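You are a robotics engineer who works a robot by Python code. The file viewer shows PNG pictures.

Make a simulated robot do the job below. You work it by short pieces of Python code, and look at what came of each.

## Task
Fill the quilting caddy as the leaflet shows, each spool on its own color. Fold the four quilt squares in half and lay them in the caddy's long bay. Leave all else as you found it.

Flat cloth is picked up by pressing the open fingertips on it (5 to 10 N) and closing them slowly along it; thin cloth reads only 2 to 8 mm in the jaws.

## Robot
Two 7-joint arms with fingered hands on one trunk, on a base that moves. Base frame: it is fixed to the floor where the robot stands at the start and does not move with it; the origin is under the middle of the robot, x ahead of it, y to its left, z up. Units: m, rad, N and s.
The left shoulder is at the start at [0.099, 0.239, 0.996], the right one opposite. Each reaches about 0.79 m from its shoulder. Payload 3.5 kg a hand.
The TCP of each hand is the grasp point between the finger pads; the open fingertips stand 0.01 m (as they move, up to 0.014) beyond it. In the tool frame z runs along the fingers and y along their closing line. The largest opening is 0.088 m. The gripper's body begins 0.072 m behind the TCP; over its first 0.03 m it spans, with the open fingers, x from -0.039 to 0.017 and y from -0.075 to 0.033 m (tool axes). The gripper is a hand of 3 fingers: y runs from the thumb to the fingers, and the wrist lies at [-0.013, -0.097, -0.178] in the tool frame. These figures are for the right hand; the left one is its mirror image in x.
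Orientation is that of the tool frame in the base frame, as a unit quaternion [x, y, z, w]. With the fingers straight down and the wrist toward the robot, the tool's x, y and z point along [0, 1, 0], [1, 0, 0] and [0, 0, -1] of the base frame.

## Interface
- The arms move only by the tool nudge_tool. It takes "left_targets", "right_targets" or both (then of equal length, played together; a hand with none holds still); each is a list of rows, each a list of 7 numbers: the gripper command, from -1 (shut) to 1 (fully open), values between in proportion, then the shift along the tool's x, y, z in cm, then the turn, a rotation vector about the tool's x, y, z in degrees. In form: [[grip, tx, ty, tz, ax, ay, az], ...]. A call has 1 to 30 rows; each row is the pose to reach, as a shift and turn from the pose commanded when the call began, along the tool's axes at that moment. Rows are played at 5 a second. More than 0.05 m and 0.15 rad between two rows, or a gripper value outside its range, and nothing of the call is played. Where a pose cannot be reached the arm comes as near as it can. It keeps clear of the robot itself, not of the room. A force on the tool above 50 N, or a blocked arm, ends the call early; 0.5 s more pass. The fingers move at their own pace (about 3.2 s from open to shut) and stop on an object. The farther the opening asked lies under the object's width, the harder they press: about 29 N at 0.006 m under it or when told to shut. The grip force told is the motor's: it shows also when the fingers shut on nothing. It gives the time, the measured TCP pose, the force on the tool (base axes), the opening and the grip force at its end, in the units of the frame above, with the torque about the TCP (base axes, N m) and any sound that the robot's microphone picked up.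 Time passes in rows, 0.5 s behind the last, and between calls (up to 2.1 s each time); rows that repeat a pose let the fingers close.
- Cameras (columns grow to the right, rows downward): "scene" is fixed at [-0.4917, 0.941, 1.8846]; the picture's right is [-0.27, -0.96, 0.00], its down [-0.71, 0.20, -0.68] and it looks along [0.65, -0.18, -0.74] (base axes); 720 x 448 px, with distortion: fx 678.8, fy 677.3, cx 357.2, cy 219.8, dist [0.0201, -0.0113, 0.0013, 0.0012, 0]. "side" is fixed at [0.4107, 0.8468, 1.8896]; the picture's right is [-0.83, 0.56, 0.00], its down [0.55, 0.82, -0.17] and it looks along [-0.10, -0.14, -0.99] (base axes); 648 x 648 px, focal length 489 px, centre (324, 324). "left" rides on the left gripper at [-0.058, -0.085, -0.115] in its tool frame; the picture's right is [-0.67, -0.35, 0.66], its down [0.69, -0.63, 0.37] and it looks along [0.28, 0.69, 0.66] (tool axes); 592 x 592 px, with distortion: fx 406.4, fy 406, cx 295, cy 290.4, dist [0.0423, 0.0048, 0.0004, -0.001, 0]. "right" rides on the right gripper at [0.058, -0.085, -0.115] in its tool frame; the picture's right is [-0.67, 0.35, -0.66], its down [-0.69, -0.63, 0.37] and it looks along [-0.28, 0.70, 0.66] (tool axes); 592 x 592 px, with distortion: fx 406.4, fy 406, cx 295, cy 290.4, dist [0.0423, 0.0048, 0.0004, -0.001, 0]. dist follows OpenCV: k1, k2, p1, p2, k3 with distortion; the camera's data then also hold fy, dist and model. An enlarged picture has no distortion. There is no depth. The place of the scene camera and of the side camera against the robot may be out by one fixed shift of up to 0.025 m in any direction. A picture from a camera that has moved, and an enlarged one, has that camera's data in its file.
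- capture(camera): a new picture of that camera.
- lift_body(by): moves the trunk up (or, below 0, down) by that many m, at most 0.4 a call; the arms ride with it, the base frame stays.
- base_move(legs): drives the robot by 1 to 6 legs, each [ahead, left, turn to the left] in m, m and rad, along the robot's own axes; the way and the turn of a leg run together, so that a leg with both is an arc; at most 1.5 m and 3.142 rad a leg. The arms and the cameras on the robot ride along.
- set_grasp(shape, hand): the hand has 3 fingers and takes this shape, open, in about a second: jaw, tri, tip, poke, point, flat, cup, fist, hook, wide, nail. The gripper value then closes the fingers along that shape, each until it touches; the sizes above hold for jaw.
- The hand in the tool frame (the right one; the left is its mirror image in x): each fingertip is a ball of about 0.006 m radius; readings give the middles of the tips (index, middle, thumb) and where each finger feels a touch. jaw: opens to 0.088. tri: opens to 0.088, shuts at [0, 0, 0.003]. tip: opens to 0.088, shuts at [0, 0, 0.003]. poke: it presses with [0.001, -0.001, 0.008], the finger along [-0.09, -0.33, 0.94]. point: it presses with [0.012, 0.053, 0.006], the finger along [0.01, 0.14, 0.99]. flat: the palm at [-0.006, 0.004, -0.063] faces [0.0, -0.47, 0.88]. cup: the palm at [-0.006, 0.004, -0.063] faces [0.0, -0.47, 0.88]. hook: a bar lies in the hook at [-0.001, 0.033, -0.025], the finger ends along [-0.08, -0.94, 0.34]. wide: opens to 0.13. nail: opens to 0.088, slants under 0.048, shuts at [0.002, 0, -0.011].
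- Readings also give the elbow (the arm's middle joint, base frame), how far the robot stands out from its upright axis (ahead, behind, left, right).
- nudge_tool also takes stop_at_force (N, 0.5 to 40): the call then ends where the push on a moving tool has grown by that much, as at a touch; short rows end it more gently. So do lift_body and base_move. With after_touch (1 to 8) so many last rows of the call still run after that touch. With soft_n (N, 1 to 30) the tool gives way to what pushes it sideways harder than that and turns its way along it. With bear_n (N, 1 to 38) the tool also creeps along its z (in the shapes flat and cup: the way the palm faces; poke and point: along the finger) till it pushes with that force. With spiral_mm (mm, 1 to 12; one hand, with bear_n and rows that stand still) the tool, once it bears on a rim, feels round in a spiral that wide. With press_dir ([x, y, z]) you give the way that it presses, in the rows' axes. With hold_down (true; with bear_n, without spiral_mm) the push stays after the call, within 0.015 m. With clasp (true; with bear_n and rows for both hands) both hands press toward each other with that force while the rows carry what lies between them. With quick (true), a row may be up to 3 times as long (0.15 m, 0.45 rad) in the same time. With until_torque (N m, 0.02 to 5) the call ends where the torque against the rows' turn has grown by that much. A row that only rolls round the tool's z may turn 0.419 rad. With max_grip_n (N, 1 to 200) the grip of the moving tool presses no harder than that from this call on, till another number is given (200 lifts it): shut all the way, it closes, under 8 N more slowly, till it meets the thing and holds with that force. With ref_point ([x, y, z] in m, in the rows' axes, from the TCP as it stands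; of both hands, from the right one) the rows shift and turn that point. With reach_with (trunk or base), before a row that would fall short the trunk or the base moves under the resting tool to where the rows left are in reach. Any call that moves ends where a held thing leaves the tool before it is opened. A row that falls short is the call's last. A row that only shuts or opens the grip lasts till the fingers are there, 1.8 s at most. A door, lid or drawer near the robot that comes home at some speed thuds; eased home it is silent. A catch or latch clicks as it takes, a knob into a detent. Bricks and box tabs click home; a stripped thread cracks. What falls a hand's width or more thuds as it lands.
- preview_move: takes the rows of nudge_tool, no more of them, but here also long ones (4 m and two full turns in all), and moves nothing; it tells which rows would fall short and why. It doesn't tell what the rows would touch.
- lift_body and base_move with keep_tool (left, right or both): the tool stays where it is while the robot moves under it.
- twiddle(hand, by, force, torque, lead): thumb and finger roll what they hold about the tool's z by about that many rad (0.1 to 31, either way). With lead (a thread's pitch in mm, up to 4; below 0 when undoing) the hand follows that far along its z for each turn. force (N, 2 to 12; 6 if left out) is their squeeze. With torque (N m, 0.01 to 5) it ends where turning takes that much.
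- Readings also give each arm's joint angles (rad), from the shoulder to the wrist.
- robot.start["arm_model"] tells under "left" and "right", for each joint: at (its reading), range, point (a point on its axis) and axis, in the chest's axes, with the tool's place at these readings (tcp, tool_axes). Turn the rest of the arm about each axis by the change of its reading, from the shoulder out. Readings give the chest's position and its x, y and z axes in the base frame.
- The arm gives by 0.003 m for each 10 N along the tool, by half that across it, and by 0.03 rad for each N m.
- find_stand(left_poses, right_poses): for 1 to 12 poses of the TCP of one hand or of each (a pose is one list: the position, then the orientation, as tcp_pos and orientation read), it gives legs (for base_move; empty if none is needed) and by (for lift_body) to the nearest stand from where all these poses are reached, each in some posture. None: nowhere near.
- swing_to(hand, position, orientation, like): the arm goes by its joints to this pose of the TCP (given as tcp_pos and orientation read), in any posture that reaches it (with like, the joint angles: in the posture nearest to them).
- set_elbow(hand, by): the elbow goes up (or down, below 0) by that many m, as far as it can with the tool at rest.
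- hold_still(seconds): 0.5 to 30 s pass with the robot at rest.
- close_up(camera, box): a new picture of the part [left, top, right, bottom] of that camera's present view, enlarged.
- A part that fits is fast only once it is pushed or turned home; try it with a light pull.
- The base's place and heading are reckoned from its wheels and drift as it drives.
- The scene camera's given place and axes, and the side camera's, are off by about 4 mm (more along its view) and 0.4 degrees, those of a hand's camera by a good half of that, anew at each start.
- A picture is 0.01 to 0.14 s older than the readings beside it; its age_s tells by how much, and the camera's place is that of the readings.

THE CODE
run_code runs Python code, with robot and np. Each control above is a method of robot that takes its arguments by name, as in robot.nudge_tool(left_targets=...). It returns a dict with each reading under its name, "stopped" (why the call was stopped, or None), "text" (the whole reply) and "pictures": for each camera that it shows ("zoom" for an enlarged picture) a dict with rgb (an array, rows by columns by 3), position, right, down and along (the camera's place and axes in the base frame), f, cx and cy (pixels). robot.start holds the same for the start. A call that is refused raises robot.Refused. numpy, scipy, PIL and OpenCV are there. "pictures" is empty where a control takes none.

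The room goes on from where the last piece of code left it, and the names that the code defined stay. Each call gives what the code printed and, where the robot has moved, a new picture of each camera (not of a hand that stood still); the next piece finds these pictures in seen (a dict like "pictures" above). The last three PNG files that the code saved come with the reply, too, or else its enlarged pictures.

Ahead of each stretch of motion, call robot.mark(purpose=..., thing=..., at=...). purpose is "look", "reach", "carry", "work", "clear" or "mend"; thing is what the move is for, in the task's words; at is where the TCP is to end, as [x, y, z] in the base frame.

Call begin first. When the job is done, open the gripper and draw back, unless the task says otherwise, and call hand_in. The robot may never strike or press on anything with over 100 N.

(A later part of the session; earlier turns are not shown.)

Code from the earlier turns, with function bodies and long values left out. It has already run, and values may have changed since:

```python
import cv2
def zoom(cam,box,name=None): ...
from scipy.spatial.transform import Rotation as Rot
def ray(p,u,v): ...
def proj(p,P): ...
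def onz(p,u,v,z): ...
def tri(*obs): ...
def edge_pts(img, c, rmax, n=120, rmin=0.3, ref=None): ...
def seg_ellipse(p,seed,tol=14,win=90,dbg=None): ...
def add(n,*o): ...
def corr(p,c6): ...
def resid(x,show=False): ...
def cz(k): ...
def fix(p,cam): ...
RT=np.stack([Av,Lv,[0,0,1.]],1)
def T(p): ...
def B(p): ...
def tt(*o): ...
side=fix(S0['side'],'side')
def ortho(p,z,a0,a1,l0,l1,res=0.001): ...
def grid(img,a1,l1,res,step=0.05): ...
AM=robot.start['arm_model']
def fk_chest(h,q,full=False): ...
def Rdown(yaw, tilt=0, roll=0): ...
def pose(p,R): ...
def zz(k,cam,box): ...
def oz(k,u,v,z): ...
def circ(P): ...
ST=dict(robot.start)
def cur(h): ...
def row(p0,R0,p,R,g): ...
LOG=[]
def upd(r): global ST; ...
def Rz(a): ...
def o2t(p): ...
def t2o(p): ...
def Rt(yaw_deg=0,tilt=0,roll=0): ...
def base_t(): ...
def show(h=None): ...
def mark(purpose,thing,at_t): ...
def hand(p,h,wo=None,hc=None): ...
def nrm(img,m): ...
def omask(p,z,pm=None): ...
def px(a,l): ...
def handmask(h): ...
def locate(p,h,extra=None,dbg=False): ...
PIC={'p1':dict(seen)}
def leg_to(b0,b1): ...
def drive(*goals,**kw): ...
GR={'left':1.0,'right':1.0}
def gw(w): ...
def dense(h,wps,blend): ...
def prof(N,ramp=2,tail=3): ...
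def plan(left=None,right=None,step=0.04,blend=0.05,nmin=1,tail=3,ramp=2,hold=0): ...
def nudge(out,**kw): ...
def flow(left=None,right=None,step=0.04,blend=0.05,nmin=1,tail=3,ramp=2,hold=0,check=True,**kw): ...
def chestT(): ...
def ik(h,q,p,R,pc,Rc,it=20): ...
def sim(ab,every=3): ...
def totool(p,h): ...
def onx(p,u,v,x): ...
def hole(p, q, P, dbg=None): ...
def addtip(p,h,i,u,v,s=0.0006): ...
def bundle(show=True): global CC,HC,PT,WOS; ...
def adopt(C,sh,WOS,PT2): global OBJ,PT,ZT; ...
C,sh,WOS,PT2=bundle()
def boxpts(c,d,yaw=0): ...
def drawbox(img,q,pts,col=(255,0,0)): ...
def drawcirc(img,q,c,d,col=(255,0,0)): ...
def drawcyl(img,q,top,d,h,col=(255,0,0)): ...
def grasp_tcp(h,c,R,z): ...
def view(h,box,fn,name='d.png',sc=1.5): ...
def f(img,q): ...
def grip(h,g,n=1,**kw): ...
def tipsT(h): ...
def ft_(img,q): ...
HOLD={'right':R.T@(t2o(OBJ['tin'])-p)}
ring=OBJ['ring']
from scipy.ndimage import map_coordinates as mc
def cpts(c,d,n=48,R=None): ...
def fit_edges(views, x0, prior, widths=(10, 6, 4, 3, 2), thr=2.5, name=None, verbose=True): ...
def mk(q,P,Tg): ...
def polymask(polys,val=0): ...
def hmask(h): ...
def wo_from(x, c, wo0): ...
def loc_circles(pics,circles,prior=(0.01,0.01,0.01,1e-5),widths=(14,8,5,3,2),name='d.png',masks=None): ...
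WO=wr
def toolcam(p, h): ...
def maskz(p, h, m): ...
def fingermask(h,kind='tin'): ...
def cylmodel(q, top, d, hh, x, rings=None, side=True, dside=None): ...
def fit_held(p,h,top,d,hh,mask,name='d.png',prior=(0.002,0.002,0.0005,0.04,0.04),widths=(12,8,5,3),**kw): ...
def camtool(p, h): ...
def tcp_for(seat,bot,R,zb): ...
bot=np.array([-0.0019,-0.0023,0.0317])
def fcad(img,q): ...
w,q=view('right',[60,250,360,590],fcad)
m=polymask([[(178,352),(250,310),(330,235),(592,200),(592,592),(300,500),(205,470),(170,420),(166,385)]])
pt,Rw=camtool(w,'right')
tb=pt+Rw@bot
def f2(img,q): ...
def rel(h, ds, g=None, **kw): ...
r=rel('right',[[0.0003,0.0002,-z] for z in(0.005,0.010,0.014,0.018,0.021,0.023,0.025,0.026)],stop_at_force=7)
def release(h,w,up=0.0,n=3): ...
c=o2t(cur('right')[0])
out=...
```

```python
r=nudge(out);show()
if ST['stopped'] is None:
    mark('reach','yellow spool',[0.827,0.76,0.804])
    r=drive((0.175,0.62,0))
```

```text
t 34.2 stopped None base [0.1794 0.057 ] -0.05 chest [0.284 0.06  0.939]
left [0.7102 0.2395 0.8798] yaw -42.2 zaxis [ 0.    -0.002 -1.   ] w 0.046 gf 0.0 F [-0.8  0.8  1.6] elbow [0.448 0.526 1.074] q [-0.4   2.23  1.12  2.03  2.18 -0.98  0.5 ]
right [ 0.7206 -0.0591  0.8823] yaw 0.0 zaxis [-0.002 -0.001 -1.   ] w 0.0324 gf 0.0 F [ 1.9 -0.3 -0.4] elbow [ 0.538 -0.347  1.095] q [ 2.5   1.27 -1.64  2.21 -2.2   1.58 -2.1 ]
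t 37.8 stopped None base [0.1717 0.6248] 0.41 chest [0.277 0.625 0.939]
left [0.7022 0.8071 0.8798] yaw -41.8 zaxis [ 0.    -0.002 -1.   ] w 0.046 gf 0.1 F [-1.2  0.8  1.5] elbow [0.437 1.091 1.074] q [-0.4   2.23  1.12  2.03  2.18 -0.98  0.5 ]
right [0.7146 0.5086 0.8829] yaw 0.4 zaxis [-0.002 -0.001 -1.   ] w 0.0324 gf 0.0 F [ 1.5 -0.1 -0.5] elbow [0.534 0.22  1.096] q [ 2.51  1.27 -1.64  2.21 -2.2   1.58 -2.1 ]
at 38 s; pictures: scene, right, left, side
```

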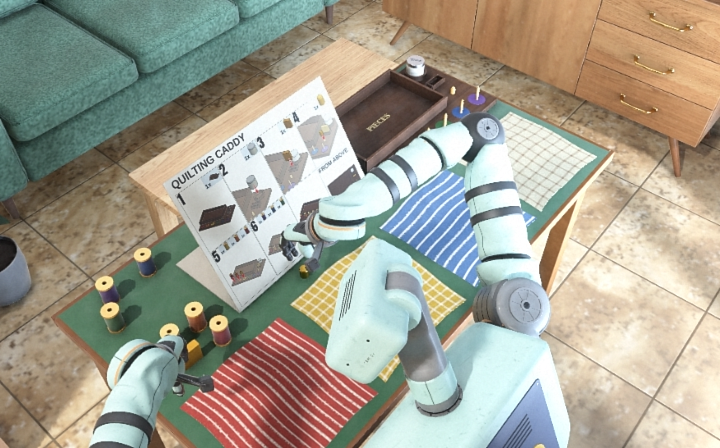

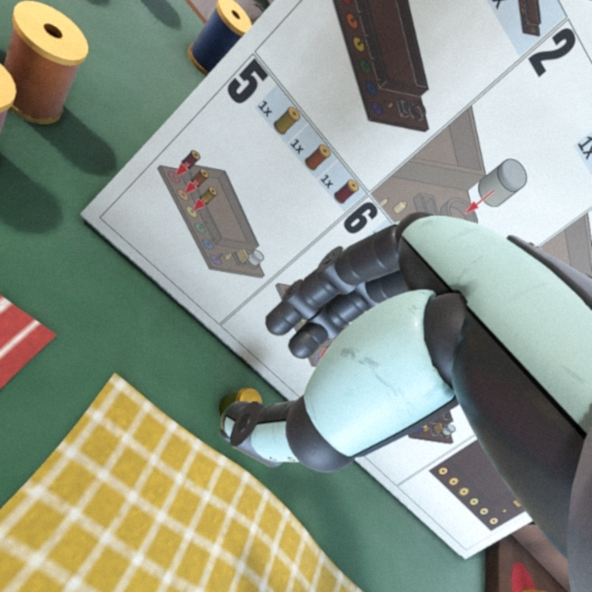

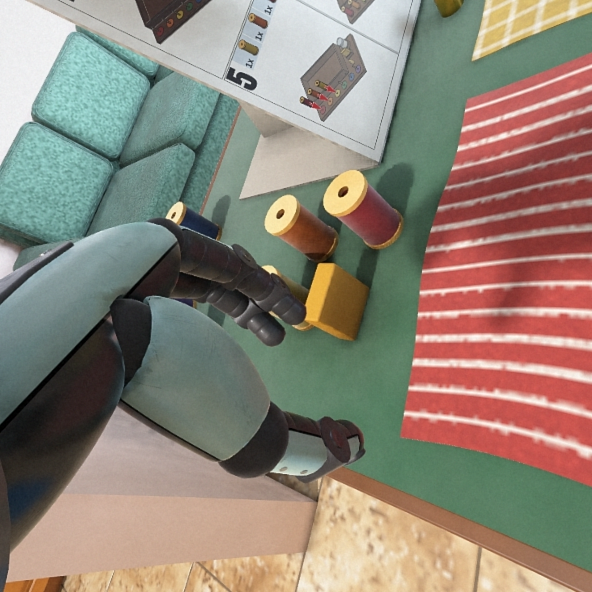

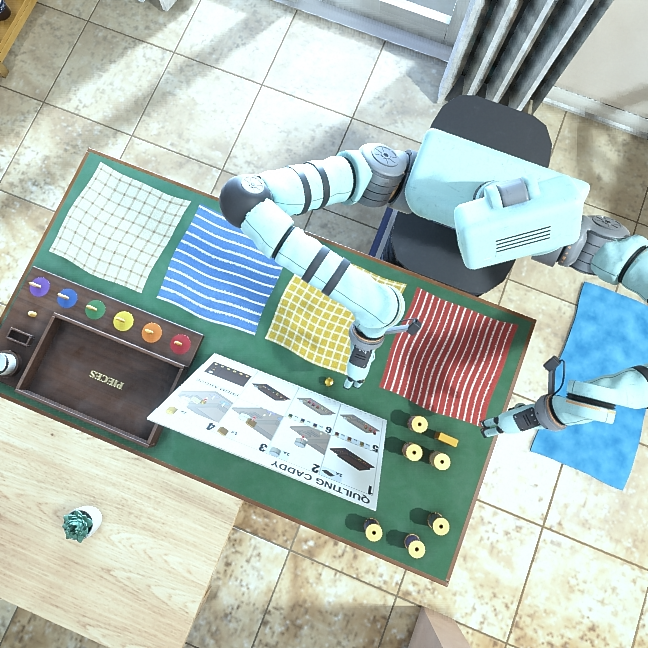

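```python
PIC['p7']=dict(seen)
wl=locate(seen['left'],'left');wr=locate(seen['right'],'right');print(wl,wr);WO=(wl+wr)/2
m=handmask('left')&polymask([[(255,255),(320,255),(320,350),(255,350)]])
wl=loc_circles([(seen['left'],'left')],[(OBJ['sp_'+c],d) for c in('red','orange') for d in(0.034,0.0088)],prior=(0.005,0.005,1e-5,1e-5),widths=(6,4,2),masks=[m],name=None)
sy=OBJ['sp_yellow'];R=Rt(-42);g=grasp_tcp('left',sy,R,0.804)
out,ab=plan(left=[([g[0],g[1],0.865],R),(g,R)],blend=0.03);print(robot.preview_move(**out)['text']);sim(ab)
b=base_t()
out2,ab2=plan(left=[([0.807+b[0]-0.175,-0.017+b[1]-0.17,0.87],R)]);print(robot.preview_move(**out2)['text'])
```

```text
left corr 0.97 n 10386 at [0.693 0.687] shift vs WO mm [ 0.6 11.9] dth deg 0.18
right corr 0.97 n 4493 at [0.703 0.486] shift vs WO mm [ 1. 11.] dth deg 0.35
[0.006  0.0029 0.0148] [0.0086 0.0011 0.0177]
edges 191 of 192 median px 0.24 inliers 189
at [0.802 0.694] dA dL mm [-0.3  1.4] dth deg -0.00 dz mm -0.0
left hand would fall short: row 5, 6, 7, 8 (row 5: joint 2 at its end (1 is at the shoulder); short by 0.025 m and 0.0 rad; another posture of the arm reaches the last pose; with reach_with the robot looks for a place from which the rows are in reach)
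left fingertips at the last pose, as now bent (base frame): [[0.303, 1.075, 0.801], [0.305, 1.089, 0.801], [0.245, 1.089, 0.802]]
left 0 [0.712 0.814 0.879] elbow [0.448 1.092 1.077] q [-0.43  2.27  1.12  1.99  2.19 -0.95  0.47] err 0.000
left 3 [0.795 0.774 0.869] elbow [0.508 1.036 1.077] q [-0.61  2.54  1.2   1.62  2.28 -0.89  0.31] err 0.011
left 6 [0.827 0.758 0.813] elbow [0.526 1.046 1.03 ] q [-0.92  2.54  1.44  1.51  2.08 -0.89  0.34] err 0.064
left 7 [0.827 0.758 0.804] elbow [0.527 1.048 1.022] q [-0.97  2.54  1.48  1.52  2.03 -0.89  0.36] err 0.065
left hand would fall short: row 5, 6, 7, 8, 9, 10, 11, 12, 13 (row 5: joint 2 at its end (1 is at the shoulder); short by 0.038 m and 0.0 rad; another posture of the arm reaches the last pose; with reach_with the robot looks for a place from which the rows are in reach)
left fingertips at the last pose, as now bent (base frame): [[0.453, 0.801, 0.867], [0.455, 0.815, 0.867], [0.396, 0.815, 0.868]]
at 38 s; pictures: scene, side
```

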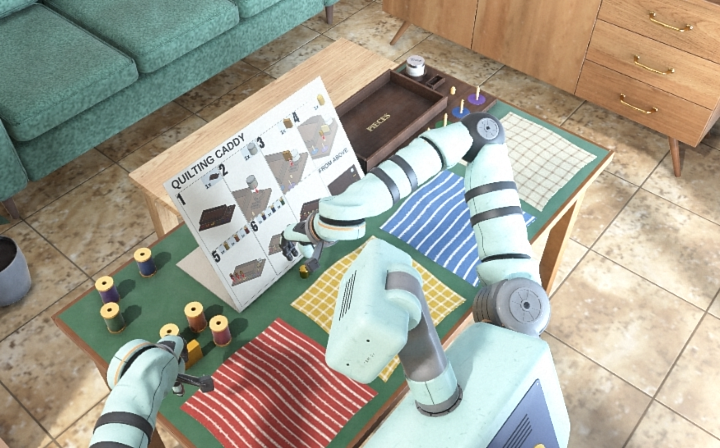

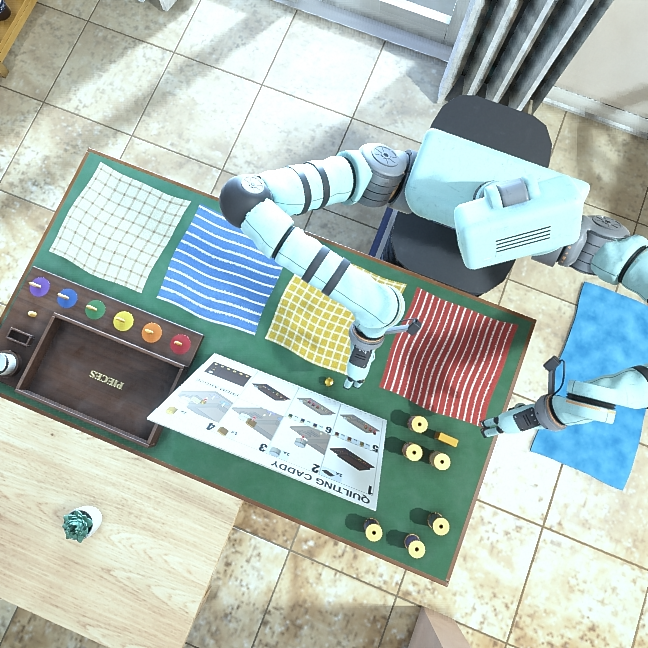

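```python
pc,Rc=chestT();q0=np.array(ST['left_joint angles']);rg_=np.array(AM['left']['range'])
def fkT(h,q):
    P,Rq,pts,axs=fk_chest(h,q,True);return o2t(Rc@P+pc),RT.T@Rz(WO[2])@Rc@Rq,np.array([o2t(x) for x in pts@Rc.T+pc])
rng=np.random.default_rng(0);sols=[]
tgt=np.array([g[0],g[1],0.90])
for i in range(150):
    q,e,pts=ik('left',np.array([2,0.9,-1.5,1.5,1.8,-1,0.6])+rng.normal(0,0.5,7),t2o(tgt),R,pc,Rc,100)
    if e<1e-3 and q[4]>0 and q[1]<1.55 and q[5]<0:sols.append(q)
sols=sorted(sols,key=lambda q:q[0]);last=-9
for q in sols:
    if q[0]-last<0.12:continue
    last=q[0];tr=[fkT('left',q0+(q-q0)*s) for s in np.linspace(0,1,21)];P=np.array([t[0] for t in tr]);El=np.array([t[2][3] for t in tr])
    dev=np.linalg.norm(P-(P[0]+np.linspace(0,1,21)[:,None]*(P[-1]-P[0])),axis=1).max()
    print(q.round(2),'elbow',El[-1].round(2),'min tool z %.3f max dev %.2f min elbow z %.2f'%(P[:,2].min(),dev,El[:,2].min()),'mid',P[10].round(2))
```

```text
[ 1.58  0.63 -0.16  1.58  1.86 -2.33  0.91] elbow [0.62 0.95 0.86] min tool z 0.854 max dev 0.26 min elbow z 0.82 mid [0.74 1.05 0.9 ]
[ 1.71  0.95 -0.59  1.59  1.93 -1.83  0.76] elbow [0.6  1.01 0.93] min tool z 0.872 max dev 0.22 min elbow z 0.88 mid [0.76 1.01 0.9 ]
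[ 1.84  1.07 -0.84  1.6   1.98 -1.6   0.69] elbow [0.59 1.03 0.96] min tool z 0.877 max dev 0.21 min elbow z 0.91 mid [0.76 0.99 0.9 ]
[ 1.96  1.14 -1.04  1.6   2.02 -1.45  0.63] elbow [0.58 1.04 0.99] min tool z 0.879 max dev 0.20 min elbow z 0.93 mid [0.77 0.98 0.9 ]
[ 2.08  1.18 -1.23  1.61  2.07 -1.32  0.58] elbow [0.57 1.04 1.02] min tool z 0.879 max dev 0.19 min elbow z 0.94 mid [0.77 0.97 0.9 ]
[ 2.2   1.2  -1.41  1.61  2.11 -1.21  0.52] elbow [0.56 1.04 1.04] min tool z 0.877 max dev 0.18 min elbow z 0.95 mid [0.77 0.96 0.9 ]
[ 2.33  1.21 -1.6   1.61  2.17 -1.11  0.46] elbow [0.56 1.03 1.06] min tool z 0.874 max dev 0.17 min elbow z 0.96 mid [0.77 0.95 0.89]
[ 2.45  1.2  -1.78  1.61  2.24 -1.    0.39] elbow [0.55 1.03 1.08] min tool z 0.870 max dev 0.17 min elbow z 0.96 mid [0.78 0.94 0.89]
[ 2.59  1.16 -1.99  1.61  2.34 -0.89  0.29] elbow [0.54 1.01 1.11] min tool z 0.864 max dev 0.16 min elbow z 0.96 mid [0.78 0.93 0.88]
[ 2.82  1.04 -2.38  1.6   2.66 -0.69  0.  ] elbow [0.53 0.98 1.15] min tool z 0.845 max dev 0.14 min elbow z 0.96 mid [0.78 0.88 0.86]
at 38 s; pictures: none, as the robot has not moved
```

```python
WO=wl;R=Rt(-42);g=grasp_tcp('left',sy,R,0.804);tgt=np.array([g[0],g[1],0.885])
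q,e,pts=ik('left',[2.08,1.18,-1.23,1.61,2.07,-1.32,0.58],t2o(tgt),R,pc,Rc,100);print(q,e)
print(min(fkT('left',q0+(q-q0)*s)[0][2] for s in np.linspace(0,1,21)))
ps=pose(t2o(tgt),R)
r=upd(robot.swing_to(hand='left',position=ps[:3],orientation=ps[3:],like=[float(v) for v in q]));show()
```

```text
[ 2.0525  1.1779 -1.2372  1.6282  2.0299 -1.2879  0.5781] 9.225925870415387e-07
0.8686088367967393
t 42.0 stopped None base [0.1718 0.635 ] 0.68 chest [0.279 0.635 0.938]
left [0.8272 0.7581 0.8849] yaw -42.1 zaxis [-0.002  0.002 -1.   ] w 0.046 gf 0.0 F [-1.6  0.6  0.5] elbow [0.57  1.042 1.013] q [ 2.06  1.18 -1.23  1.64  2.04 -1.3   0.59]
right [0.7154 0.5205 0.8826] yaw 0.5 zaxis [-0.004 -0.    -1.   ] w 0.0324 gf 0.0 F [1.4 0.9 0.3] elbow [0.536 0.232 1.095] q [ 2.51  1.27 -1.64  2.21 -2.2   1.59 -2.1 ]
at 42 s; pictures: scene, left, side
```

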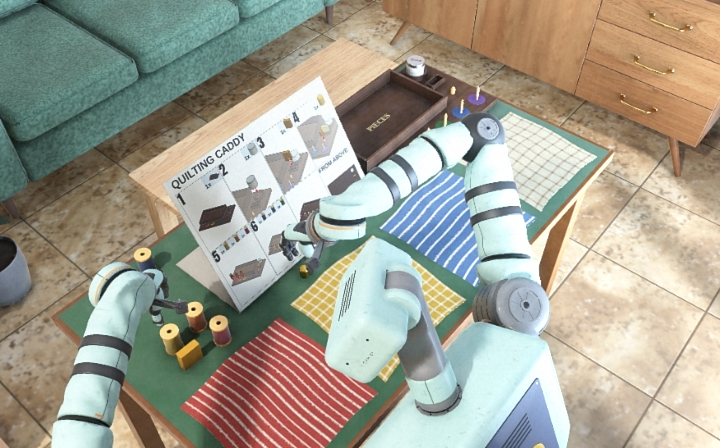

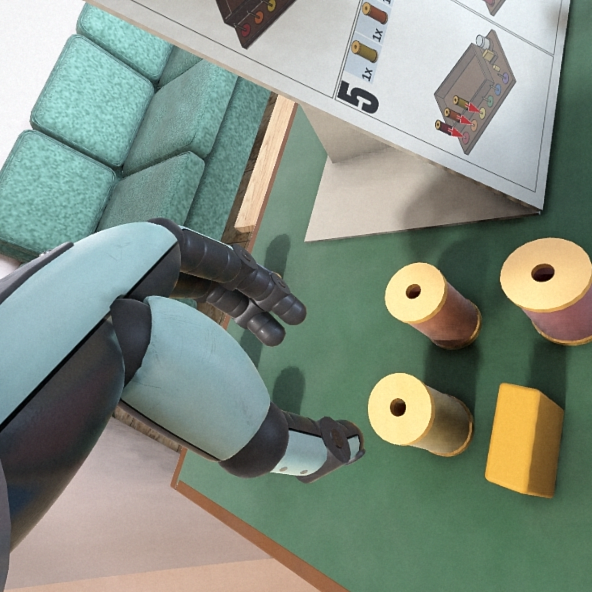

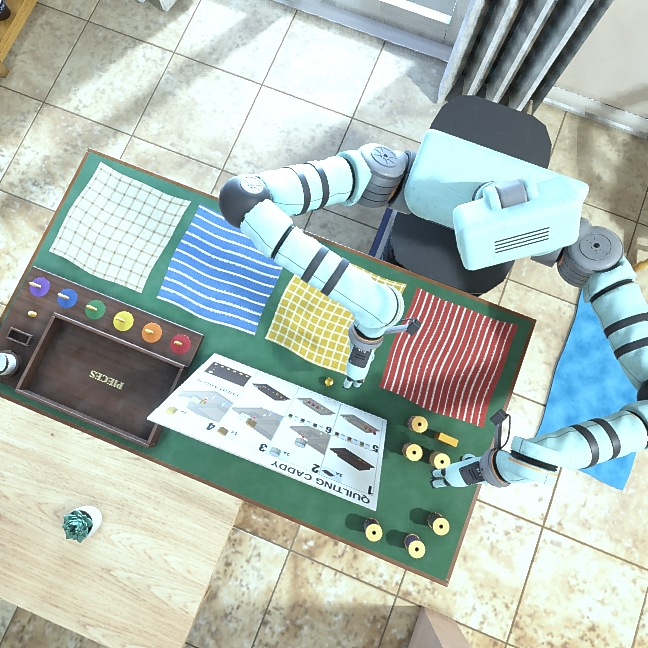

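```python
PIC['p8']=dict(seen)
m=handmask('left')
circs=[(OBJ['sp_'+c],d) for c in('red','orange','yellow') for d in(0.034,0.0088)]
w2=loc_circles([(seen['left'],'left')],circs,prior=(0.005,0.005,1e-5,0.003),widths=(6,4,2),masks=[m],name=None)
WO=loc_circles([(seen['left'],'left')],circs,prior=(0.005,0.005,1e-5,1e-5),widths=(6,4,2),masks=[m],name=None)
def down_to(h,g,R,**kw):
    return flow(**{h:[(g,R)]},step=0.025,tail=3,ramp=1,**kw)
R=Rt(-42);g=grasp_tcp('left',sy,R,0.803)
r=down_to('left',g,R);print(g)
def fs_(img,q):
    for c in('orange','red','yellow'):drawcyl(img,q,OBJ['sp_'+c],0.034,0.054)
    drawbox(img,q,boxpts(OBJ['wax'],(0.016,0.042,0.045),np.radians(-1.2)))
w,q=view('left',[190,220,520,550],fs_)
```

```text
edges 282 of 288 median px 0.24 inliers 279
at [0.81  0.716] dA dL mm [1.  0.3] dth deg 0.00 dz mm 0.3
edges 281 of 288 median px 0.24 inliers 279
at [0.81  0.716] dA dL mm [1.1 0.2] dth deg 0.00 dz mm 0.0
rows 6
t 43.6 stopped None base [0.1729 0.6352] 0.68 chest [0.28  0.635 0.938]
left [0.8261 0.7584 0.8031] yaw -42.1 zaxis [-0.002  0.002 -1.   ] w 0.046 gf 0.1 F [-1.   1.4 -1.5] elbow [0.573 1.052 0.975] q [ 1.9   1.18 -1.25  1.72  1.83 -1.14  0.6 ]
[0.8267 0.7584 0.803 ]
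at 44 s; pictures: scene, left, side, d.png
```

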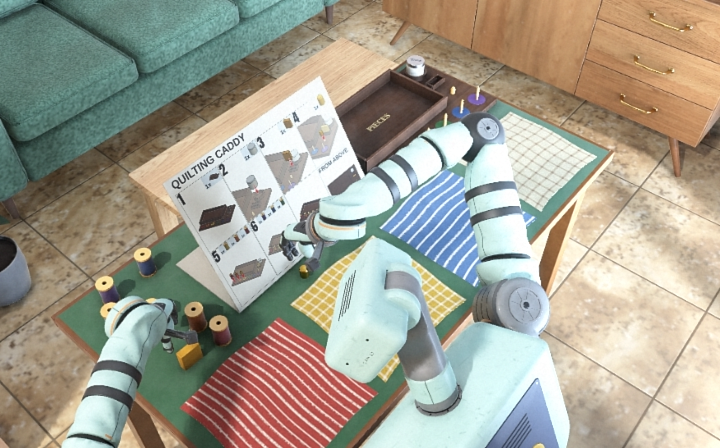

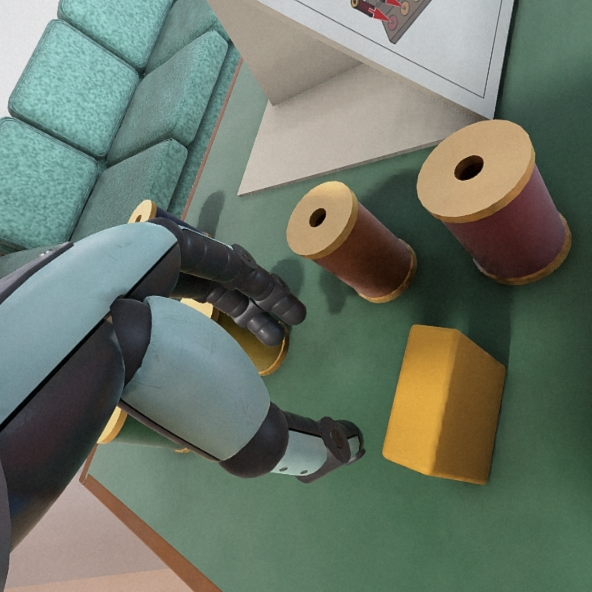

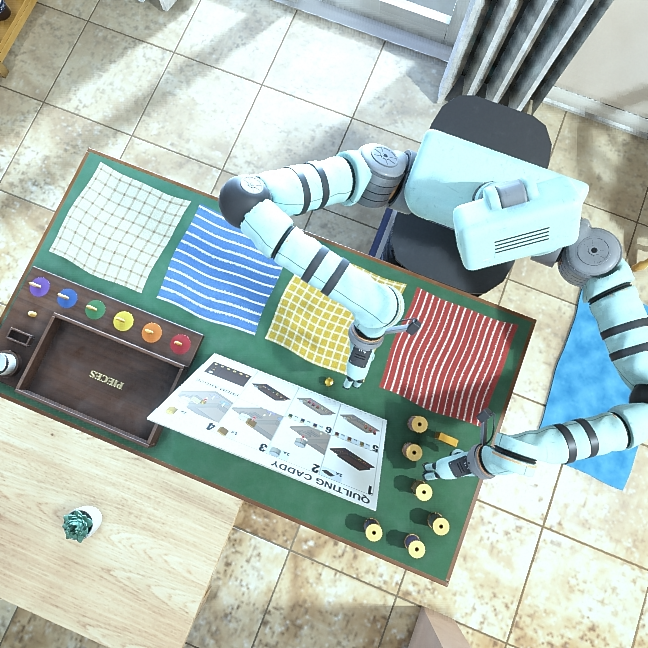

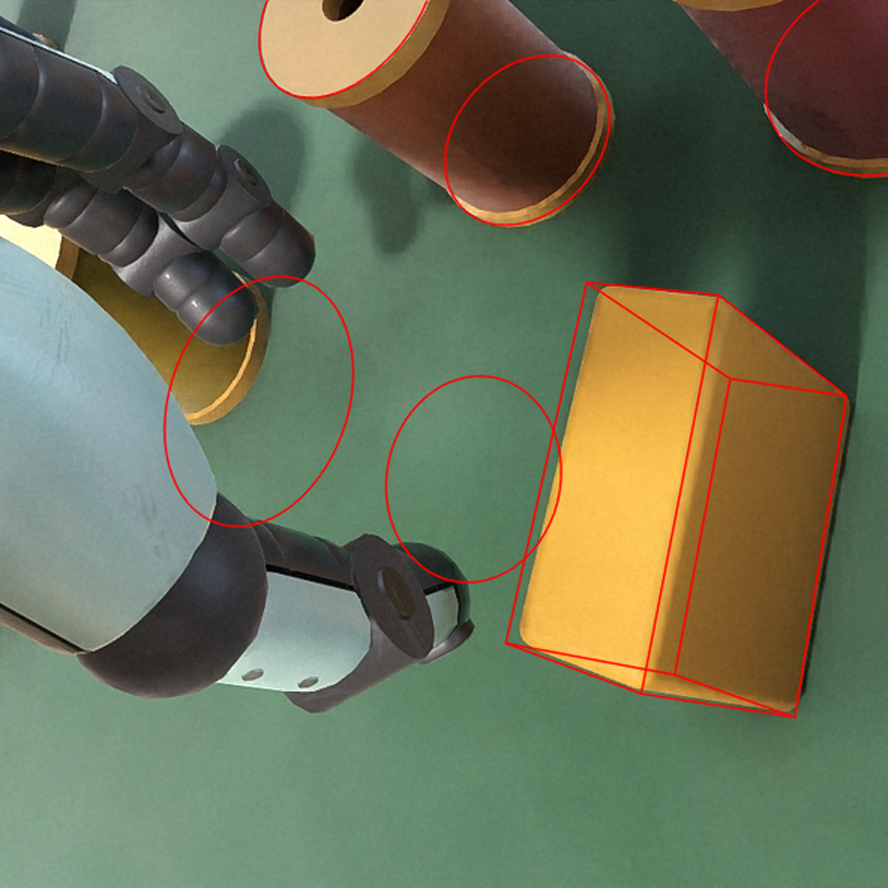

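```python
PIC['p9']=dict(seen);print(LOG[-1]['text'])
def f3(img,q):
    for t in tipsT('left'):
        uv=proj(q,B(t));rr=q['f']*0.006/np.linalg.norm(B(t)-q['position']);cv2.circle(img,tuple(np.round(uv*16).astype(int)),int(rr*16),(0,255,0),1,cv2.LINE_AA,4)
    for c in('orange','red','yellow','green'):drawcyl(img,q,OBJ['sp_'+c],0.034,0.054)
    drawbox(img,q,boxpts(OBJ['wax'],(0.016,0.042,0.045),np.radians(-1.2)))
ws,qs=view('side',[390,405,500,515],f3,'d1.png',1.4);view('scene',[110,265,240,375],f3,'d2.png',1.3);view('left',[220,270,390,490],f3,'d3.png',1.2);
```

```text
time: 43.6
left_tcp_pos: [0.2745, 1.0819, 0.8031]
left_orientation: [0.762, 0.648, -0.001, -0.001]
left_ft_force: [-1.6, 0.6, -1.5]
left_torque: [-0.01, -0.18, 0.01]
left_grip_width: 0.046
left_grasp_force: 0.1
left_shape: jaw
left_fingertips: [[-0.0053, 0.0289, 0.003], [0.0083, 0.0288, 0.0041], [0.0007, -0.0296, 0.0023]]
left_joint angles: [1.895, 1.176, -1.248, 1.724, 1.831, -1.136, 0.597]
left_elbow: [-0.098, 1.191, 0.975]
right_tcp_pos: [0.3115, 0.8227, 0.8828]
right_orientation: [0.473, 0.881, -0.001, 0.0]
right_ft_force: [0.8, 1.3, 0.3]
right_torque: [-0.07, 0.04, 0.03]
right_grip_width: 0.0324
right_grasp_force: 0.0
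right_shape: jaw
right_fingertips: [[0.005, 0.0224, 0.0045], [-0.0091, 0.0218, 0.0028], [0.0005, -0.023, 0.0008]]
right_joint angles: [2.513, 1.272, -1.642, 2.21, -2.199, 1.587, -2.1]
right_elbow: [0.318, 0.483, 1.095]
left joints allow a turn about the tool's z of: [1.571, -2.269]
trunk travel left (down, up): [-0.043, 0.411]
robot x, y, heading: [-0.207, 0.6236, 0.586]
stands out: [0.71, 0.26, 0.48, 0.47]
chest position: [-0.1172, 0.6813, 0.9379]
chest axes: [[0.7512, 0.4975, -0.4337], [-0.5522, 0.8337, -0.0002], [0.3615, 0.2396, 0.901]]
at 44 s; pictures: d1.png, d2.png, d3.png
```

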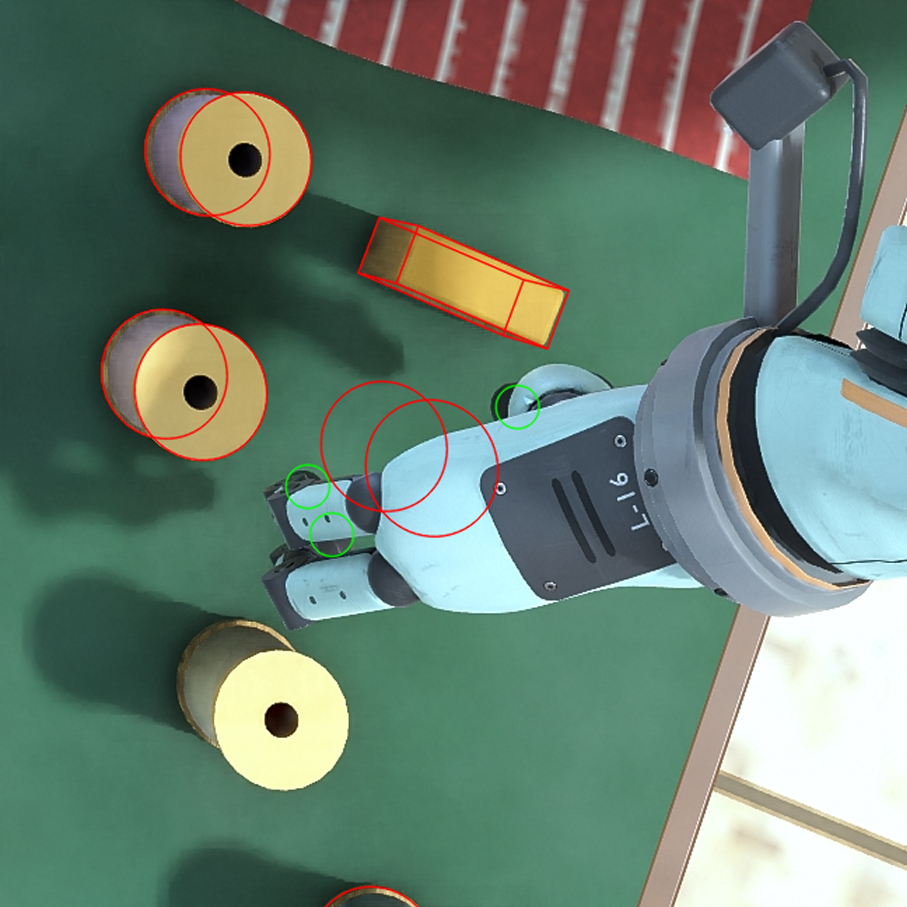

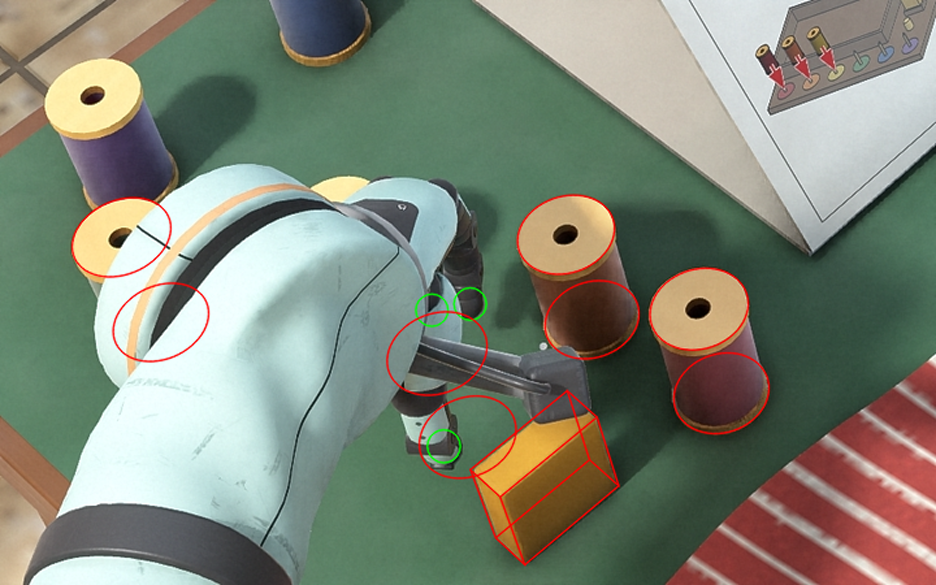

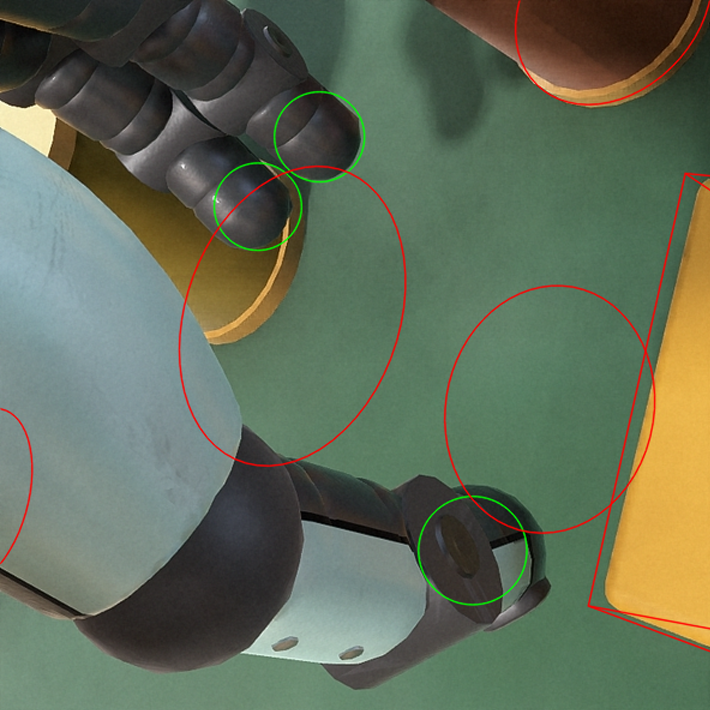

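```python
def find_spool(guess,pics=None,name=None):
    # fit a standing spool's top in the fixed side camera
    g=np.array([guess[0],guess[1],OBJ['sp_red'][2]]);uv=proj(side,B(g));w=zoom('side',[int(uv[0]-35),int(uv[1]-35),int(uv[0]+35),int(uv[1]+35)]);q=fix(w,'side')
    def m(x):
        P,Tg=map(np.concatenate,zip(*[cpts(B(g+[x[0],x[1],0]),d) for d in(0.034,0.0088)]));return mk(q,P,Tg)
    x=fit_edges([(w['rgb'],None,m)],np.zeros(2),(0.01,0.01),(14,8,4,2),name=name);return g+[x[0],x[1],0]
g0=T(onz(qs,281/1.4,720/1.4,0.814));sy=find_spool(g0);print(g0,sy);OBJ['sp_yellow']=sy
R=Rt(-35);g=grasp_tcp('left',sy,R,0.803);c=o2t(cur('left')[0])
mark('mend','yellow spool',g)
r=flow(left=[([c[0],c[1],0.85],None,gw(0.060)),([g[0],g[1],0.85],R),(g,R)],step=0.016,blend=0.016,tail=3,ramp=1);print(g)
w,q=view('left',[190,220,520,550],fs_)
```

```text
edges 96 of 96 median px 0.24 inliers 96
[0.9002 0.7454 0.814 ] [0.9002 0.7453 0.814 ]
rows 12
t 46.3 stopped None base [0.1729 0.6352] 0.68 chest [0.28  0.635 0.938]
left [0.8999 0.744  0.8032] yaw -34.7 zaxis [ 0.005 -0.005 -1.   ] w 0.0581 gf 0.1 F [-1.9 -0.   0.6] elbow [0.606 1.    0.97 ] q [ 1.95  0.98 -1.28  1.37  1.82 -1.14  0.58]
[0.8997 0.7438 0.803 ]
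at 46 s; pictures: scene, left, side, d.png
```

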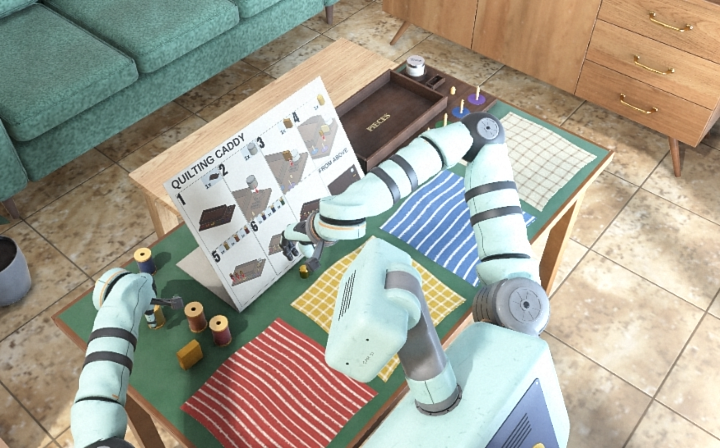

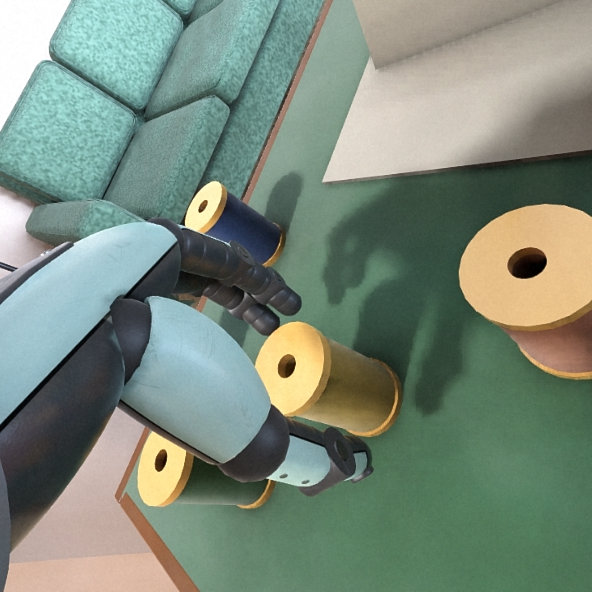

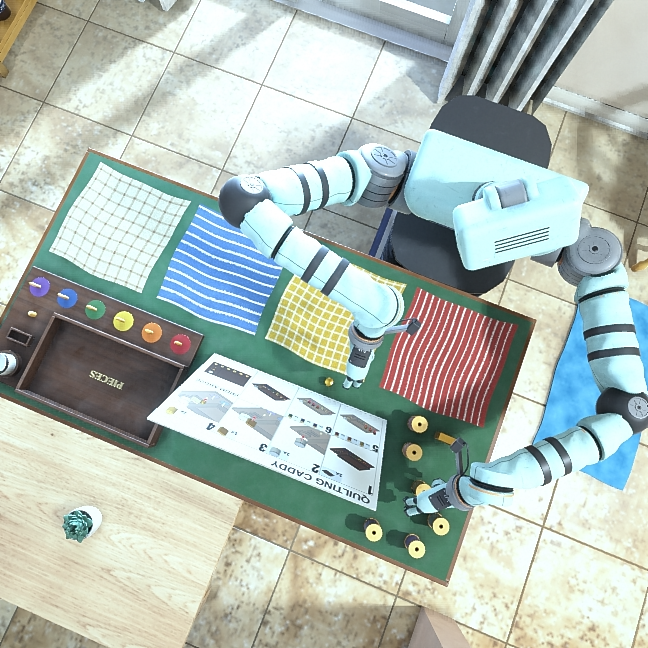

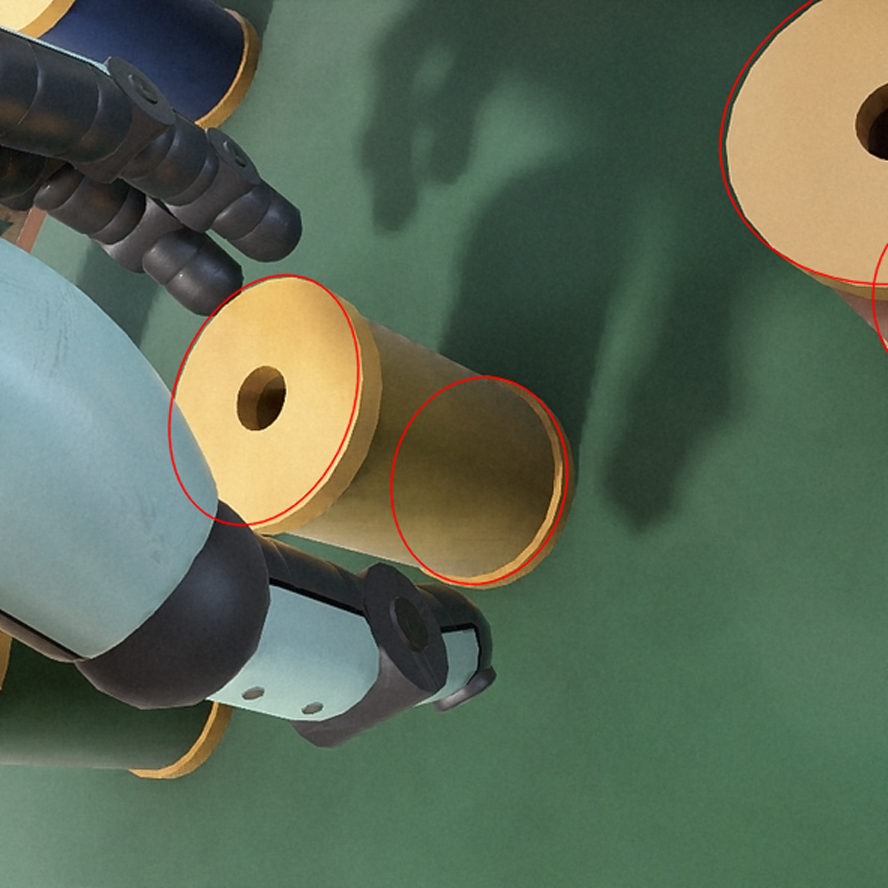

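```python
SH=0.055;ZT=0.759
r=grip('left',-1,max_grip_n=12)
def spoolmask(h):
    poly=np.array([(592,200),(400,205),(330,245),(300,290),(275,320),(283,335),(300,328),(318,345),(328,362),(315,385),(300,398),(275,408),(255,402),(232,398),(215,410),(212,440),(240,470),(290,490),(592,592)])
    if h=='left':poly=np.c_[590-poly[:,0],poly[:,1]];poly[poly[:,0]<0,0]=0
    return polymask([poly])
def spool_in_hand(h,top,name='d.png',pz=1e-5):
    w=zoom(h,[230,290,440,500] if h=='left' else [150,290,360,500])
    bot,Rm=fit_held(w,h,top,0.034,SH,spoolmask(h),name=name,prior=(0.003,0.003,pz,0.06,0.06),widths=(16,10,6,3),rings=[(0,0.034,True),(0,0.0088,True),(SH,0.034,False)],side=False)
    return bot,Rm,w
pt,Rw=camtool(robot.capture(camera='left')['pictures']['left'],'left');top=Rw.T@(sy-pt);print(top)
bot,Rm,w=spool_in_hand('left',top)
```

```text
{'left_mean force': [-1.6, -1.03, 0.64], 'left_touch': [[-0.0045, 0.0149, 0.003], [0.0069, 0.0126, 0.0025], [-0.0001, -0.017, 0.002]], 'right_mean force': [0.75, 1.91, -0.12]}
t 48.4 stopped None base [0.1729 0.6352] 0.68 chest [0.28  0.635 0.938]
left [0.8998 0.7441 0.8034] yaw -34.7 zaxis [ 0.005 -0.003 -1.   ] w 0.0265 gf 12.2 F [-2.   0.1  0.5] elbow [0.606 1.    0.97 ] q [ 1.95  0.98 -1.28  1.37  1.82 -1.14  0.58]
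[[-0.0042, 0.0183, 0.0032], [0.0094, 0.0175, 0.0032], [-0.0001, -0.0214, 0.0019]]
[ 0.0016  0.0003 -0.0112]
edges 82 of 122 median px 0.52 inliers 66
shift mm [-0.4  1.5  0. ] tilt deg [-0.3  1.2] bottom in tool [0.002  0.0021 0.0437]
at 48 s; pictures: scene, left, side, d.png
```

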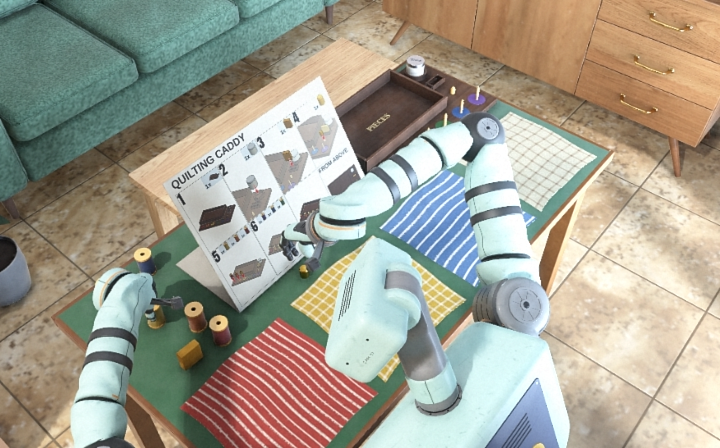

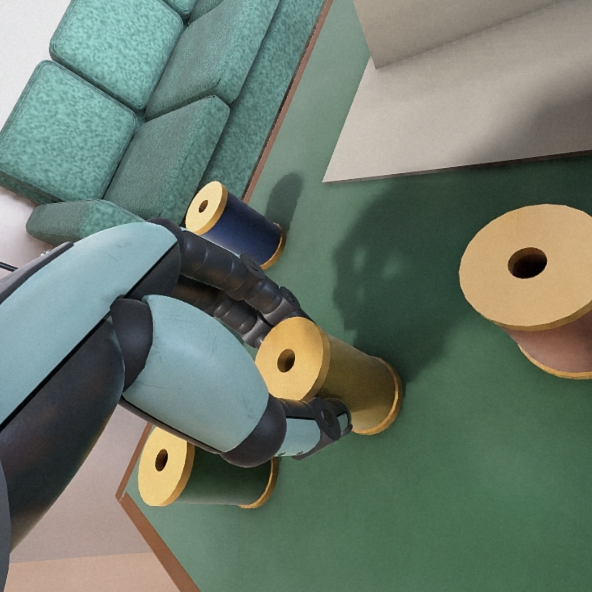

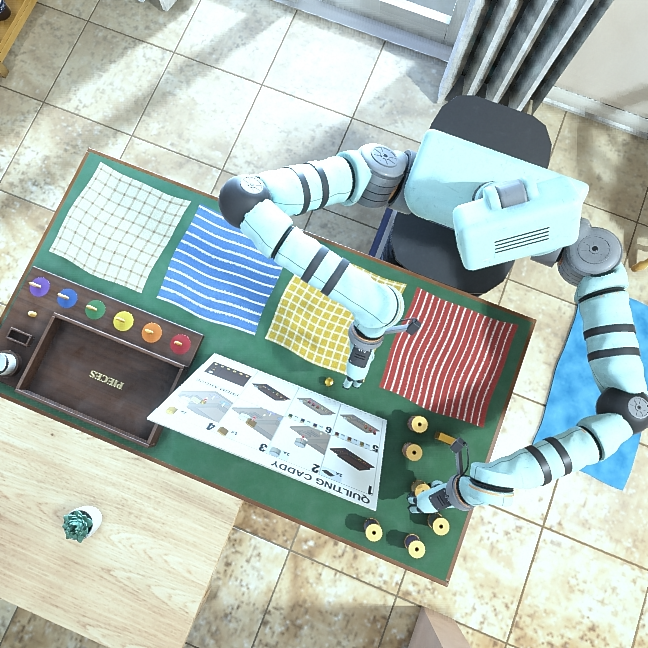

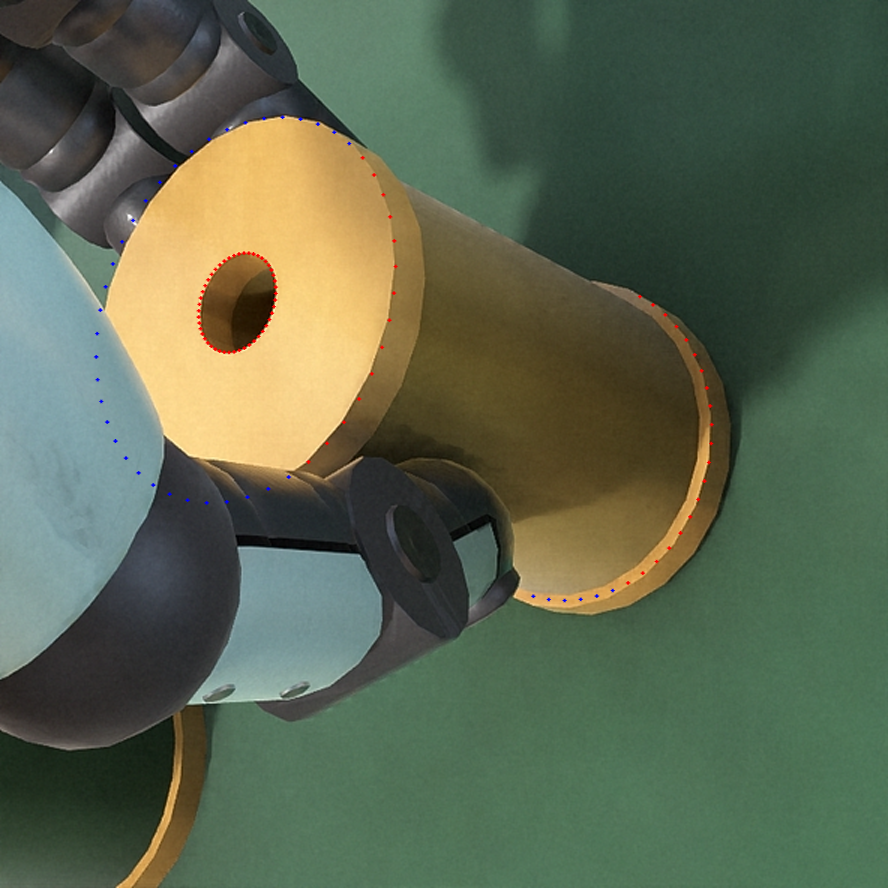

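```python
def spool_pts(cam,top,Rm,hh,t,d=0.034):
    # cam, top in any frame; Rm columns: spool axes with z pointing from top to bottom
    c=Rm.T@(cam-top);a0=np.arctan2(c[1],c[0]);da=np.arccos(min(1,d/2/np.hypot(c[0],c[1])))*0.92;P=[];Tg=[]
    for z,dd,n,full in[(0,d,48,True),(0,0.0088,24,True),(t,d,20,False),(hh-t,d,20,False),(hh,d,30,False)]:
        a=np.linspace(0,2*np.pi,n,endpoint=False) if full else np.linspace(-da,da,n)+A0_[0]
        P.append(np.c_[dd/2*np.cos(a),dd/2*np.sin(a),0*a+z]);Tg.append(np.c_[-np.sin(a),np.cos(a),0*a])
    return np.concatenate(P)@Rm.T+top,np.concatenate(Tg)@Rm.T
A0_=[0]
Dn=np.diag([1.,-1,-1])
def seta(cam,top,Rm): c=Rm.T@(cam-top);A0_[0]=np.arctan2(c[1],c[0])
for pk,h,cols,wo in(('p9','left',['red','orange'],WO),('p4','right',['green','purple'],WOS[1]),('p3','right',['red','green'],WOS[1])):
    p=PIC[pk][h];q=hand(p,h,wo)
    for c in cols:
        t0=B(OBJ['sp_'+c]);seta(q['position'],t0,Dn)
        x=fit_edges([(p['rgb'],None,lambda x:mk(q,*spool_pts(q['position'],t0+[x[0],x[1],x[4]],Dn,0.055+x[2],0.004+x[3])))],np.zeros(5),(0.002,0.002,0.002,0.001,1e-5),(3,2,2),thr=1.5,verbose=False)
        print(pk,c,(x*1000).round(2))
```

```text
p9 red [-0.   -0.27  0.11  0.12  0.  ]
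p9 orange [ 0.01 -0.32  0.22  0.19  0.  ]
p4 green [0.26 0.51 0.6  0.33 0.  ]
p4 purple [0.88 0.55 0.35 0.57 0.  ]
p3 red [ 0.14 -0.32  0.25  0.2   0.  ]
p3 green [ 0.5  -0.    0.06  0.66  0.  ]
at 48 s; pictures: none, as the robot has not moved
```

```python
def spoolmask(h):
    poly=np.array([(592,200),(400,205),(335,240),(335,300),(336,345),(327,372),(318,396),(290,398),(258,396),(240,404),(232,425),(250,455),(290,490),(592,592)])
    if h=='left':poly=np.c_[590-poly[:,0],poly[:,1]];poly[poly[:,0]<0,0]=0
    return polymask([poly])
def spool_in_hand(h,top,name='d.png',pz=1e-5,w=None):
    if w is None:w=zoom(h,[230,290,440,500] if h=='left' else [150,290,360,500])
    q=toolcam(w,h);m=maskz(w,h,spoolmask(h));top=np.array(top,float);seta(q['position'],top,np.eye(3))
    def pts(x): return spool_pts(q['position'],top+x[:3],Rot.from_rotvec([x[3],x[4],0]).as_matrix(),SH,0.0042)
    x=fit_edges([(w['rgb'],m,lambda x:mk(q,*[a[:72] for a in pts(x)]))],np.zeros(5),(0.004,0.004,pz,1e-4,1e-4),(24,16,10,6,3),thr=2,verbose=False)
    lab=cv2.GaussianBlur(cv2.cvtColor(w['rgb'],cv2.COLOR_RGB2LAB).astype(np.float32),(0,0),1.2);G=np.sqrt((cv2.Sobel(lab,-1,1,0)**2+cv2.Sobel(lab,-1,0,1)**2).sum(2));G=np.minimum(G,40)*(m>0)
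    best=max(((a,b) for a in np.radians(np.arange(-8,8.1,0.4)) for b in np.radians(np.arange(-8,8.1,0.4))),key=lambda t:mc(G,proj(q,pts(np.r_[x[:3],t])[0][92:]).T[::-1],order=1).sum())
    x=fit_edges([(w['rgb'],m,lambda x:mk(q,*pts(x)))],np.r_[x[:3],best],(0.004,0.004,pz,0.05,0.05),(4,3,2),thr=1.2,name=name)
    Rm=Rot.from_rotvec([x[3],x[4],0]).as_matrix();t=top+x[:3];bot=t+Rm[:,2]*SH
    print('top',t.round(4),'bottom',bot.round(4),'tilt deg',np.degrees(x[3:]).round(1));return t,bot,Rm
HOLD['left']=spool_in_hand('left',top,w=w,name='d1.png')
def grasp_tcp(h,c,R,z):
    off=R@(np.array([0.0018,0.0012,0]) if h=='right' else np.array([-0.0014,-0.0015,0]));p=o2t(t2o(c)+off);p[2]=z;return p
wax=OBJ['wax'];Rw_=Rt(-1.2);g=grasp_tcp('right',wax,Rw_,0.798);c=o2t(cur('left')[0])
out,ab=plan(left=[([c[0],c[1],0.885],None),([0.69,1.04,0.89],Rt(-25))],right=[([g[0],g[1],0.875],Rw_,gw(0.036)),([g[0],g[1],0.835],Rw_)],blend=0.03,tail=4)
print(robot.preview_move(**out)['text'])
for (a,_),(b_,_) in zip(ab['left'],ab['right']):print(o2t(a).round(3),o2t(b_).round(3))
print([np.degrees(np.arctan2(*(oz('wax_side',*p2,0.805)-oz('wax_side',*p1,0.805))[[0,1]])) for p1,p2 in[((372,221),(516,284)),((350,279),(494,341))]])
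```

```text
edges 115 of 142 median px 0.47 inliers 93
top [ 0.0007  0.0016 -0.0112] bottom [ 0.0008 -0.0004  0.0437] tilt deg [2.1 0. ]
every row is in reach
left fingertips at the last pose, as now bent (base frame): [[0.026, 1.242, 0.887], [0.023, 1.256, 0.887], [-0.013, 1.242, 0.888]]
right fingertips at the last pose, as now bent (base frame): [[0.251, 1.076, 0.831], [0.258, 1.064, 0.832], [0.215, 1.048, 0.833]]
[0.9   0.744 0.817] [0.719 0.529 0.882]
[0.9   0.744 0.843] [0.723 0.545 0.882]
[0.894 0.752 0.879] [0.729 0.569 0.881]
[0.872 0.783 0.886] [0.736 0.594 0.88 ]
[0.849 0.815 0.886] [0.742 0.618 0.88 ]
[0.827 0.847 0.887] [0.749 0.643 0.879]
[0.804 0.879 0.887] [0.756 0.667 0.878]
[0.781 0.911 0.888] [0.762 0.691 0.877]
[0.758 0.944 0.888] [0.769 0.716 0.876]
[0.736 0.976 0.889] [0.775 0.74  0.875]
[0.717 1.001 0.889] [0.779 0.756 0.864]
[0.704 1.021 0.89 ] [0.781 0.761 0.85 ]
[0.695 1.034 0.89 ] [0.781 0.761 0.84 ]
[0.69 1.04 0.89] [0.781 0.761 0.835]
[np.float64(1.5561159559305042), np.float64(1.1583683339163198)]
at 48 s; pictures: scene, side, d1.png
```

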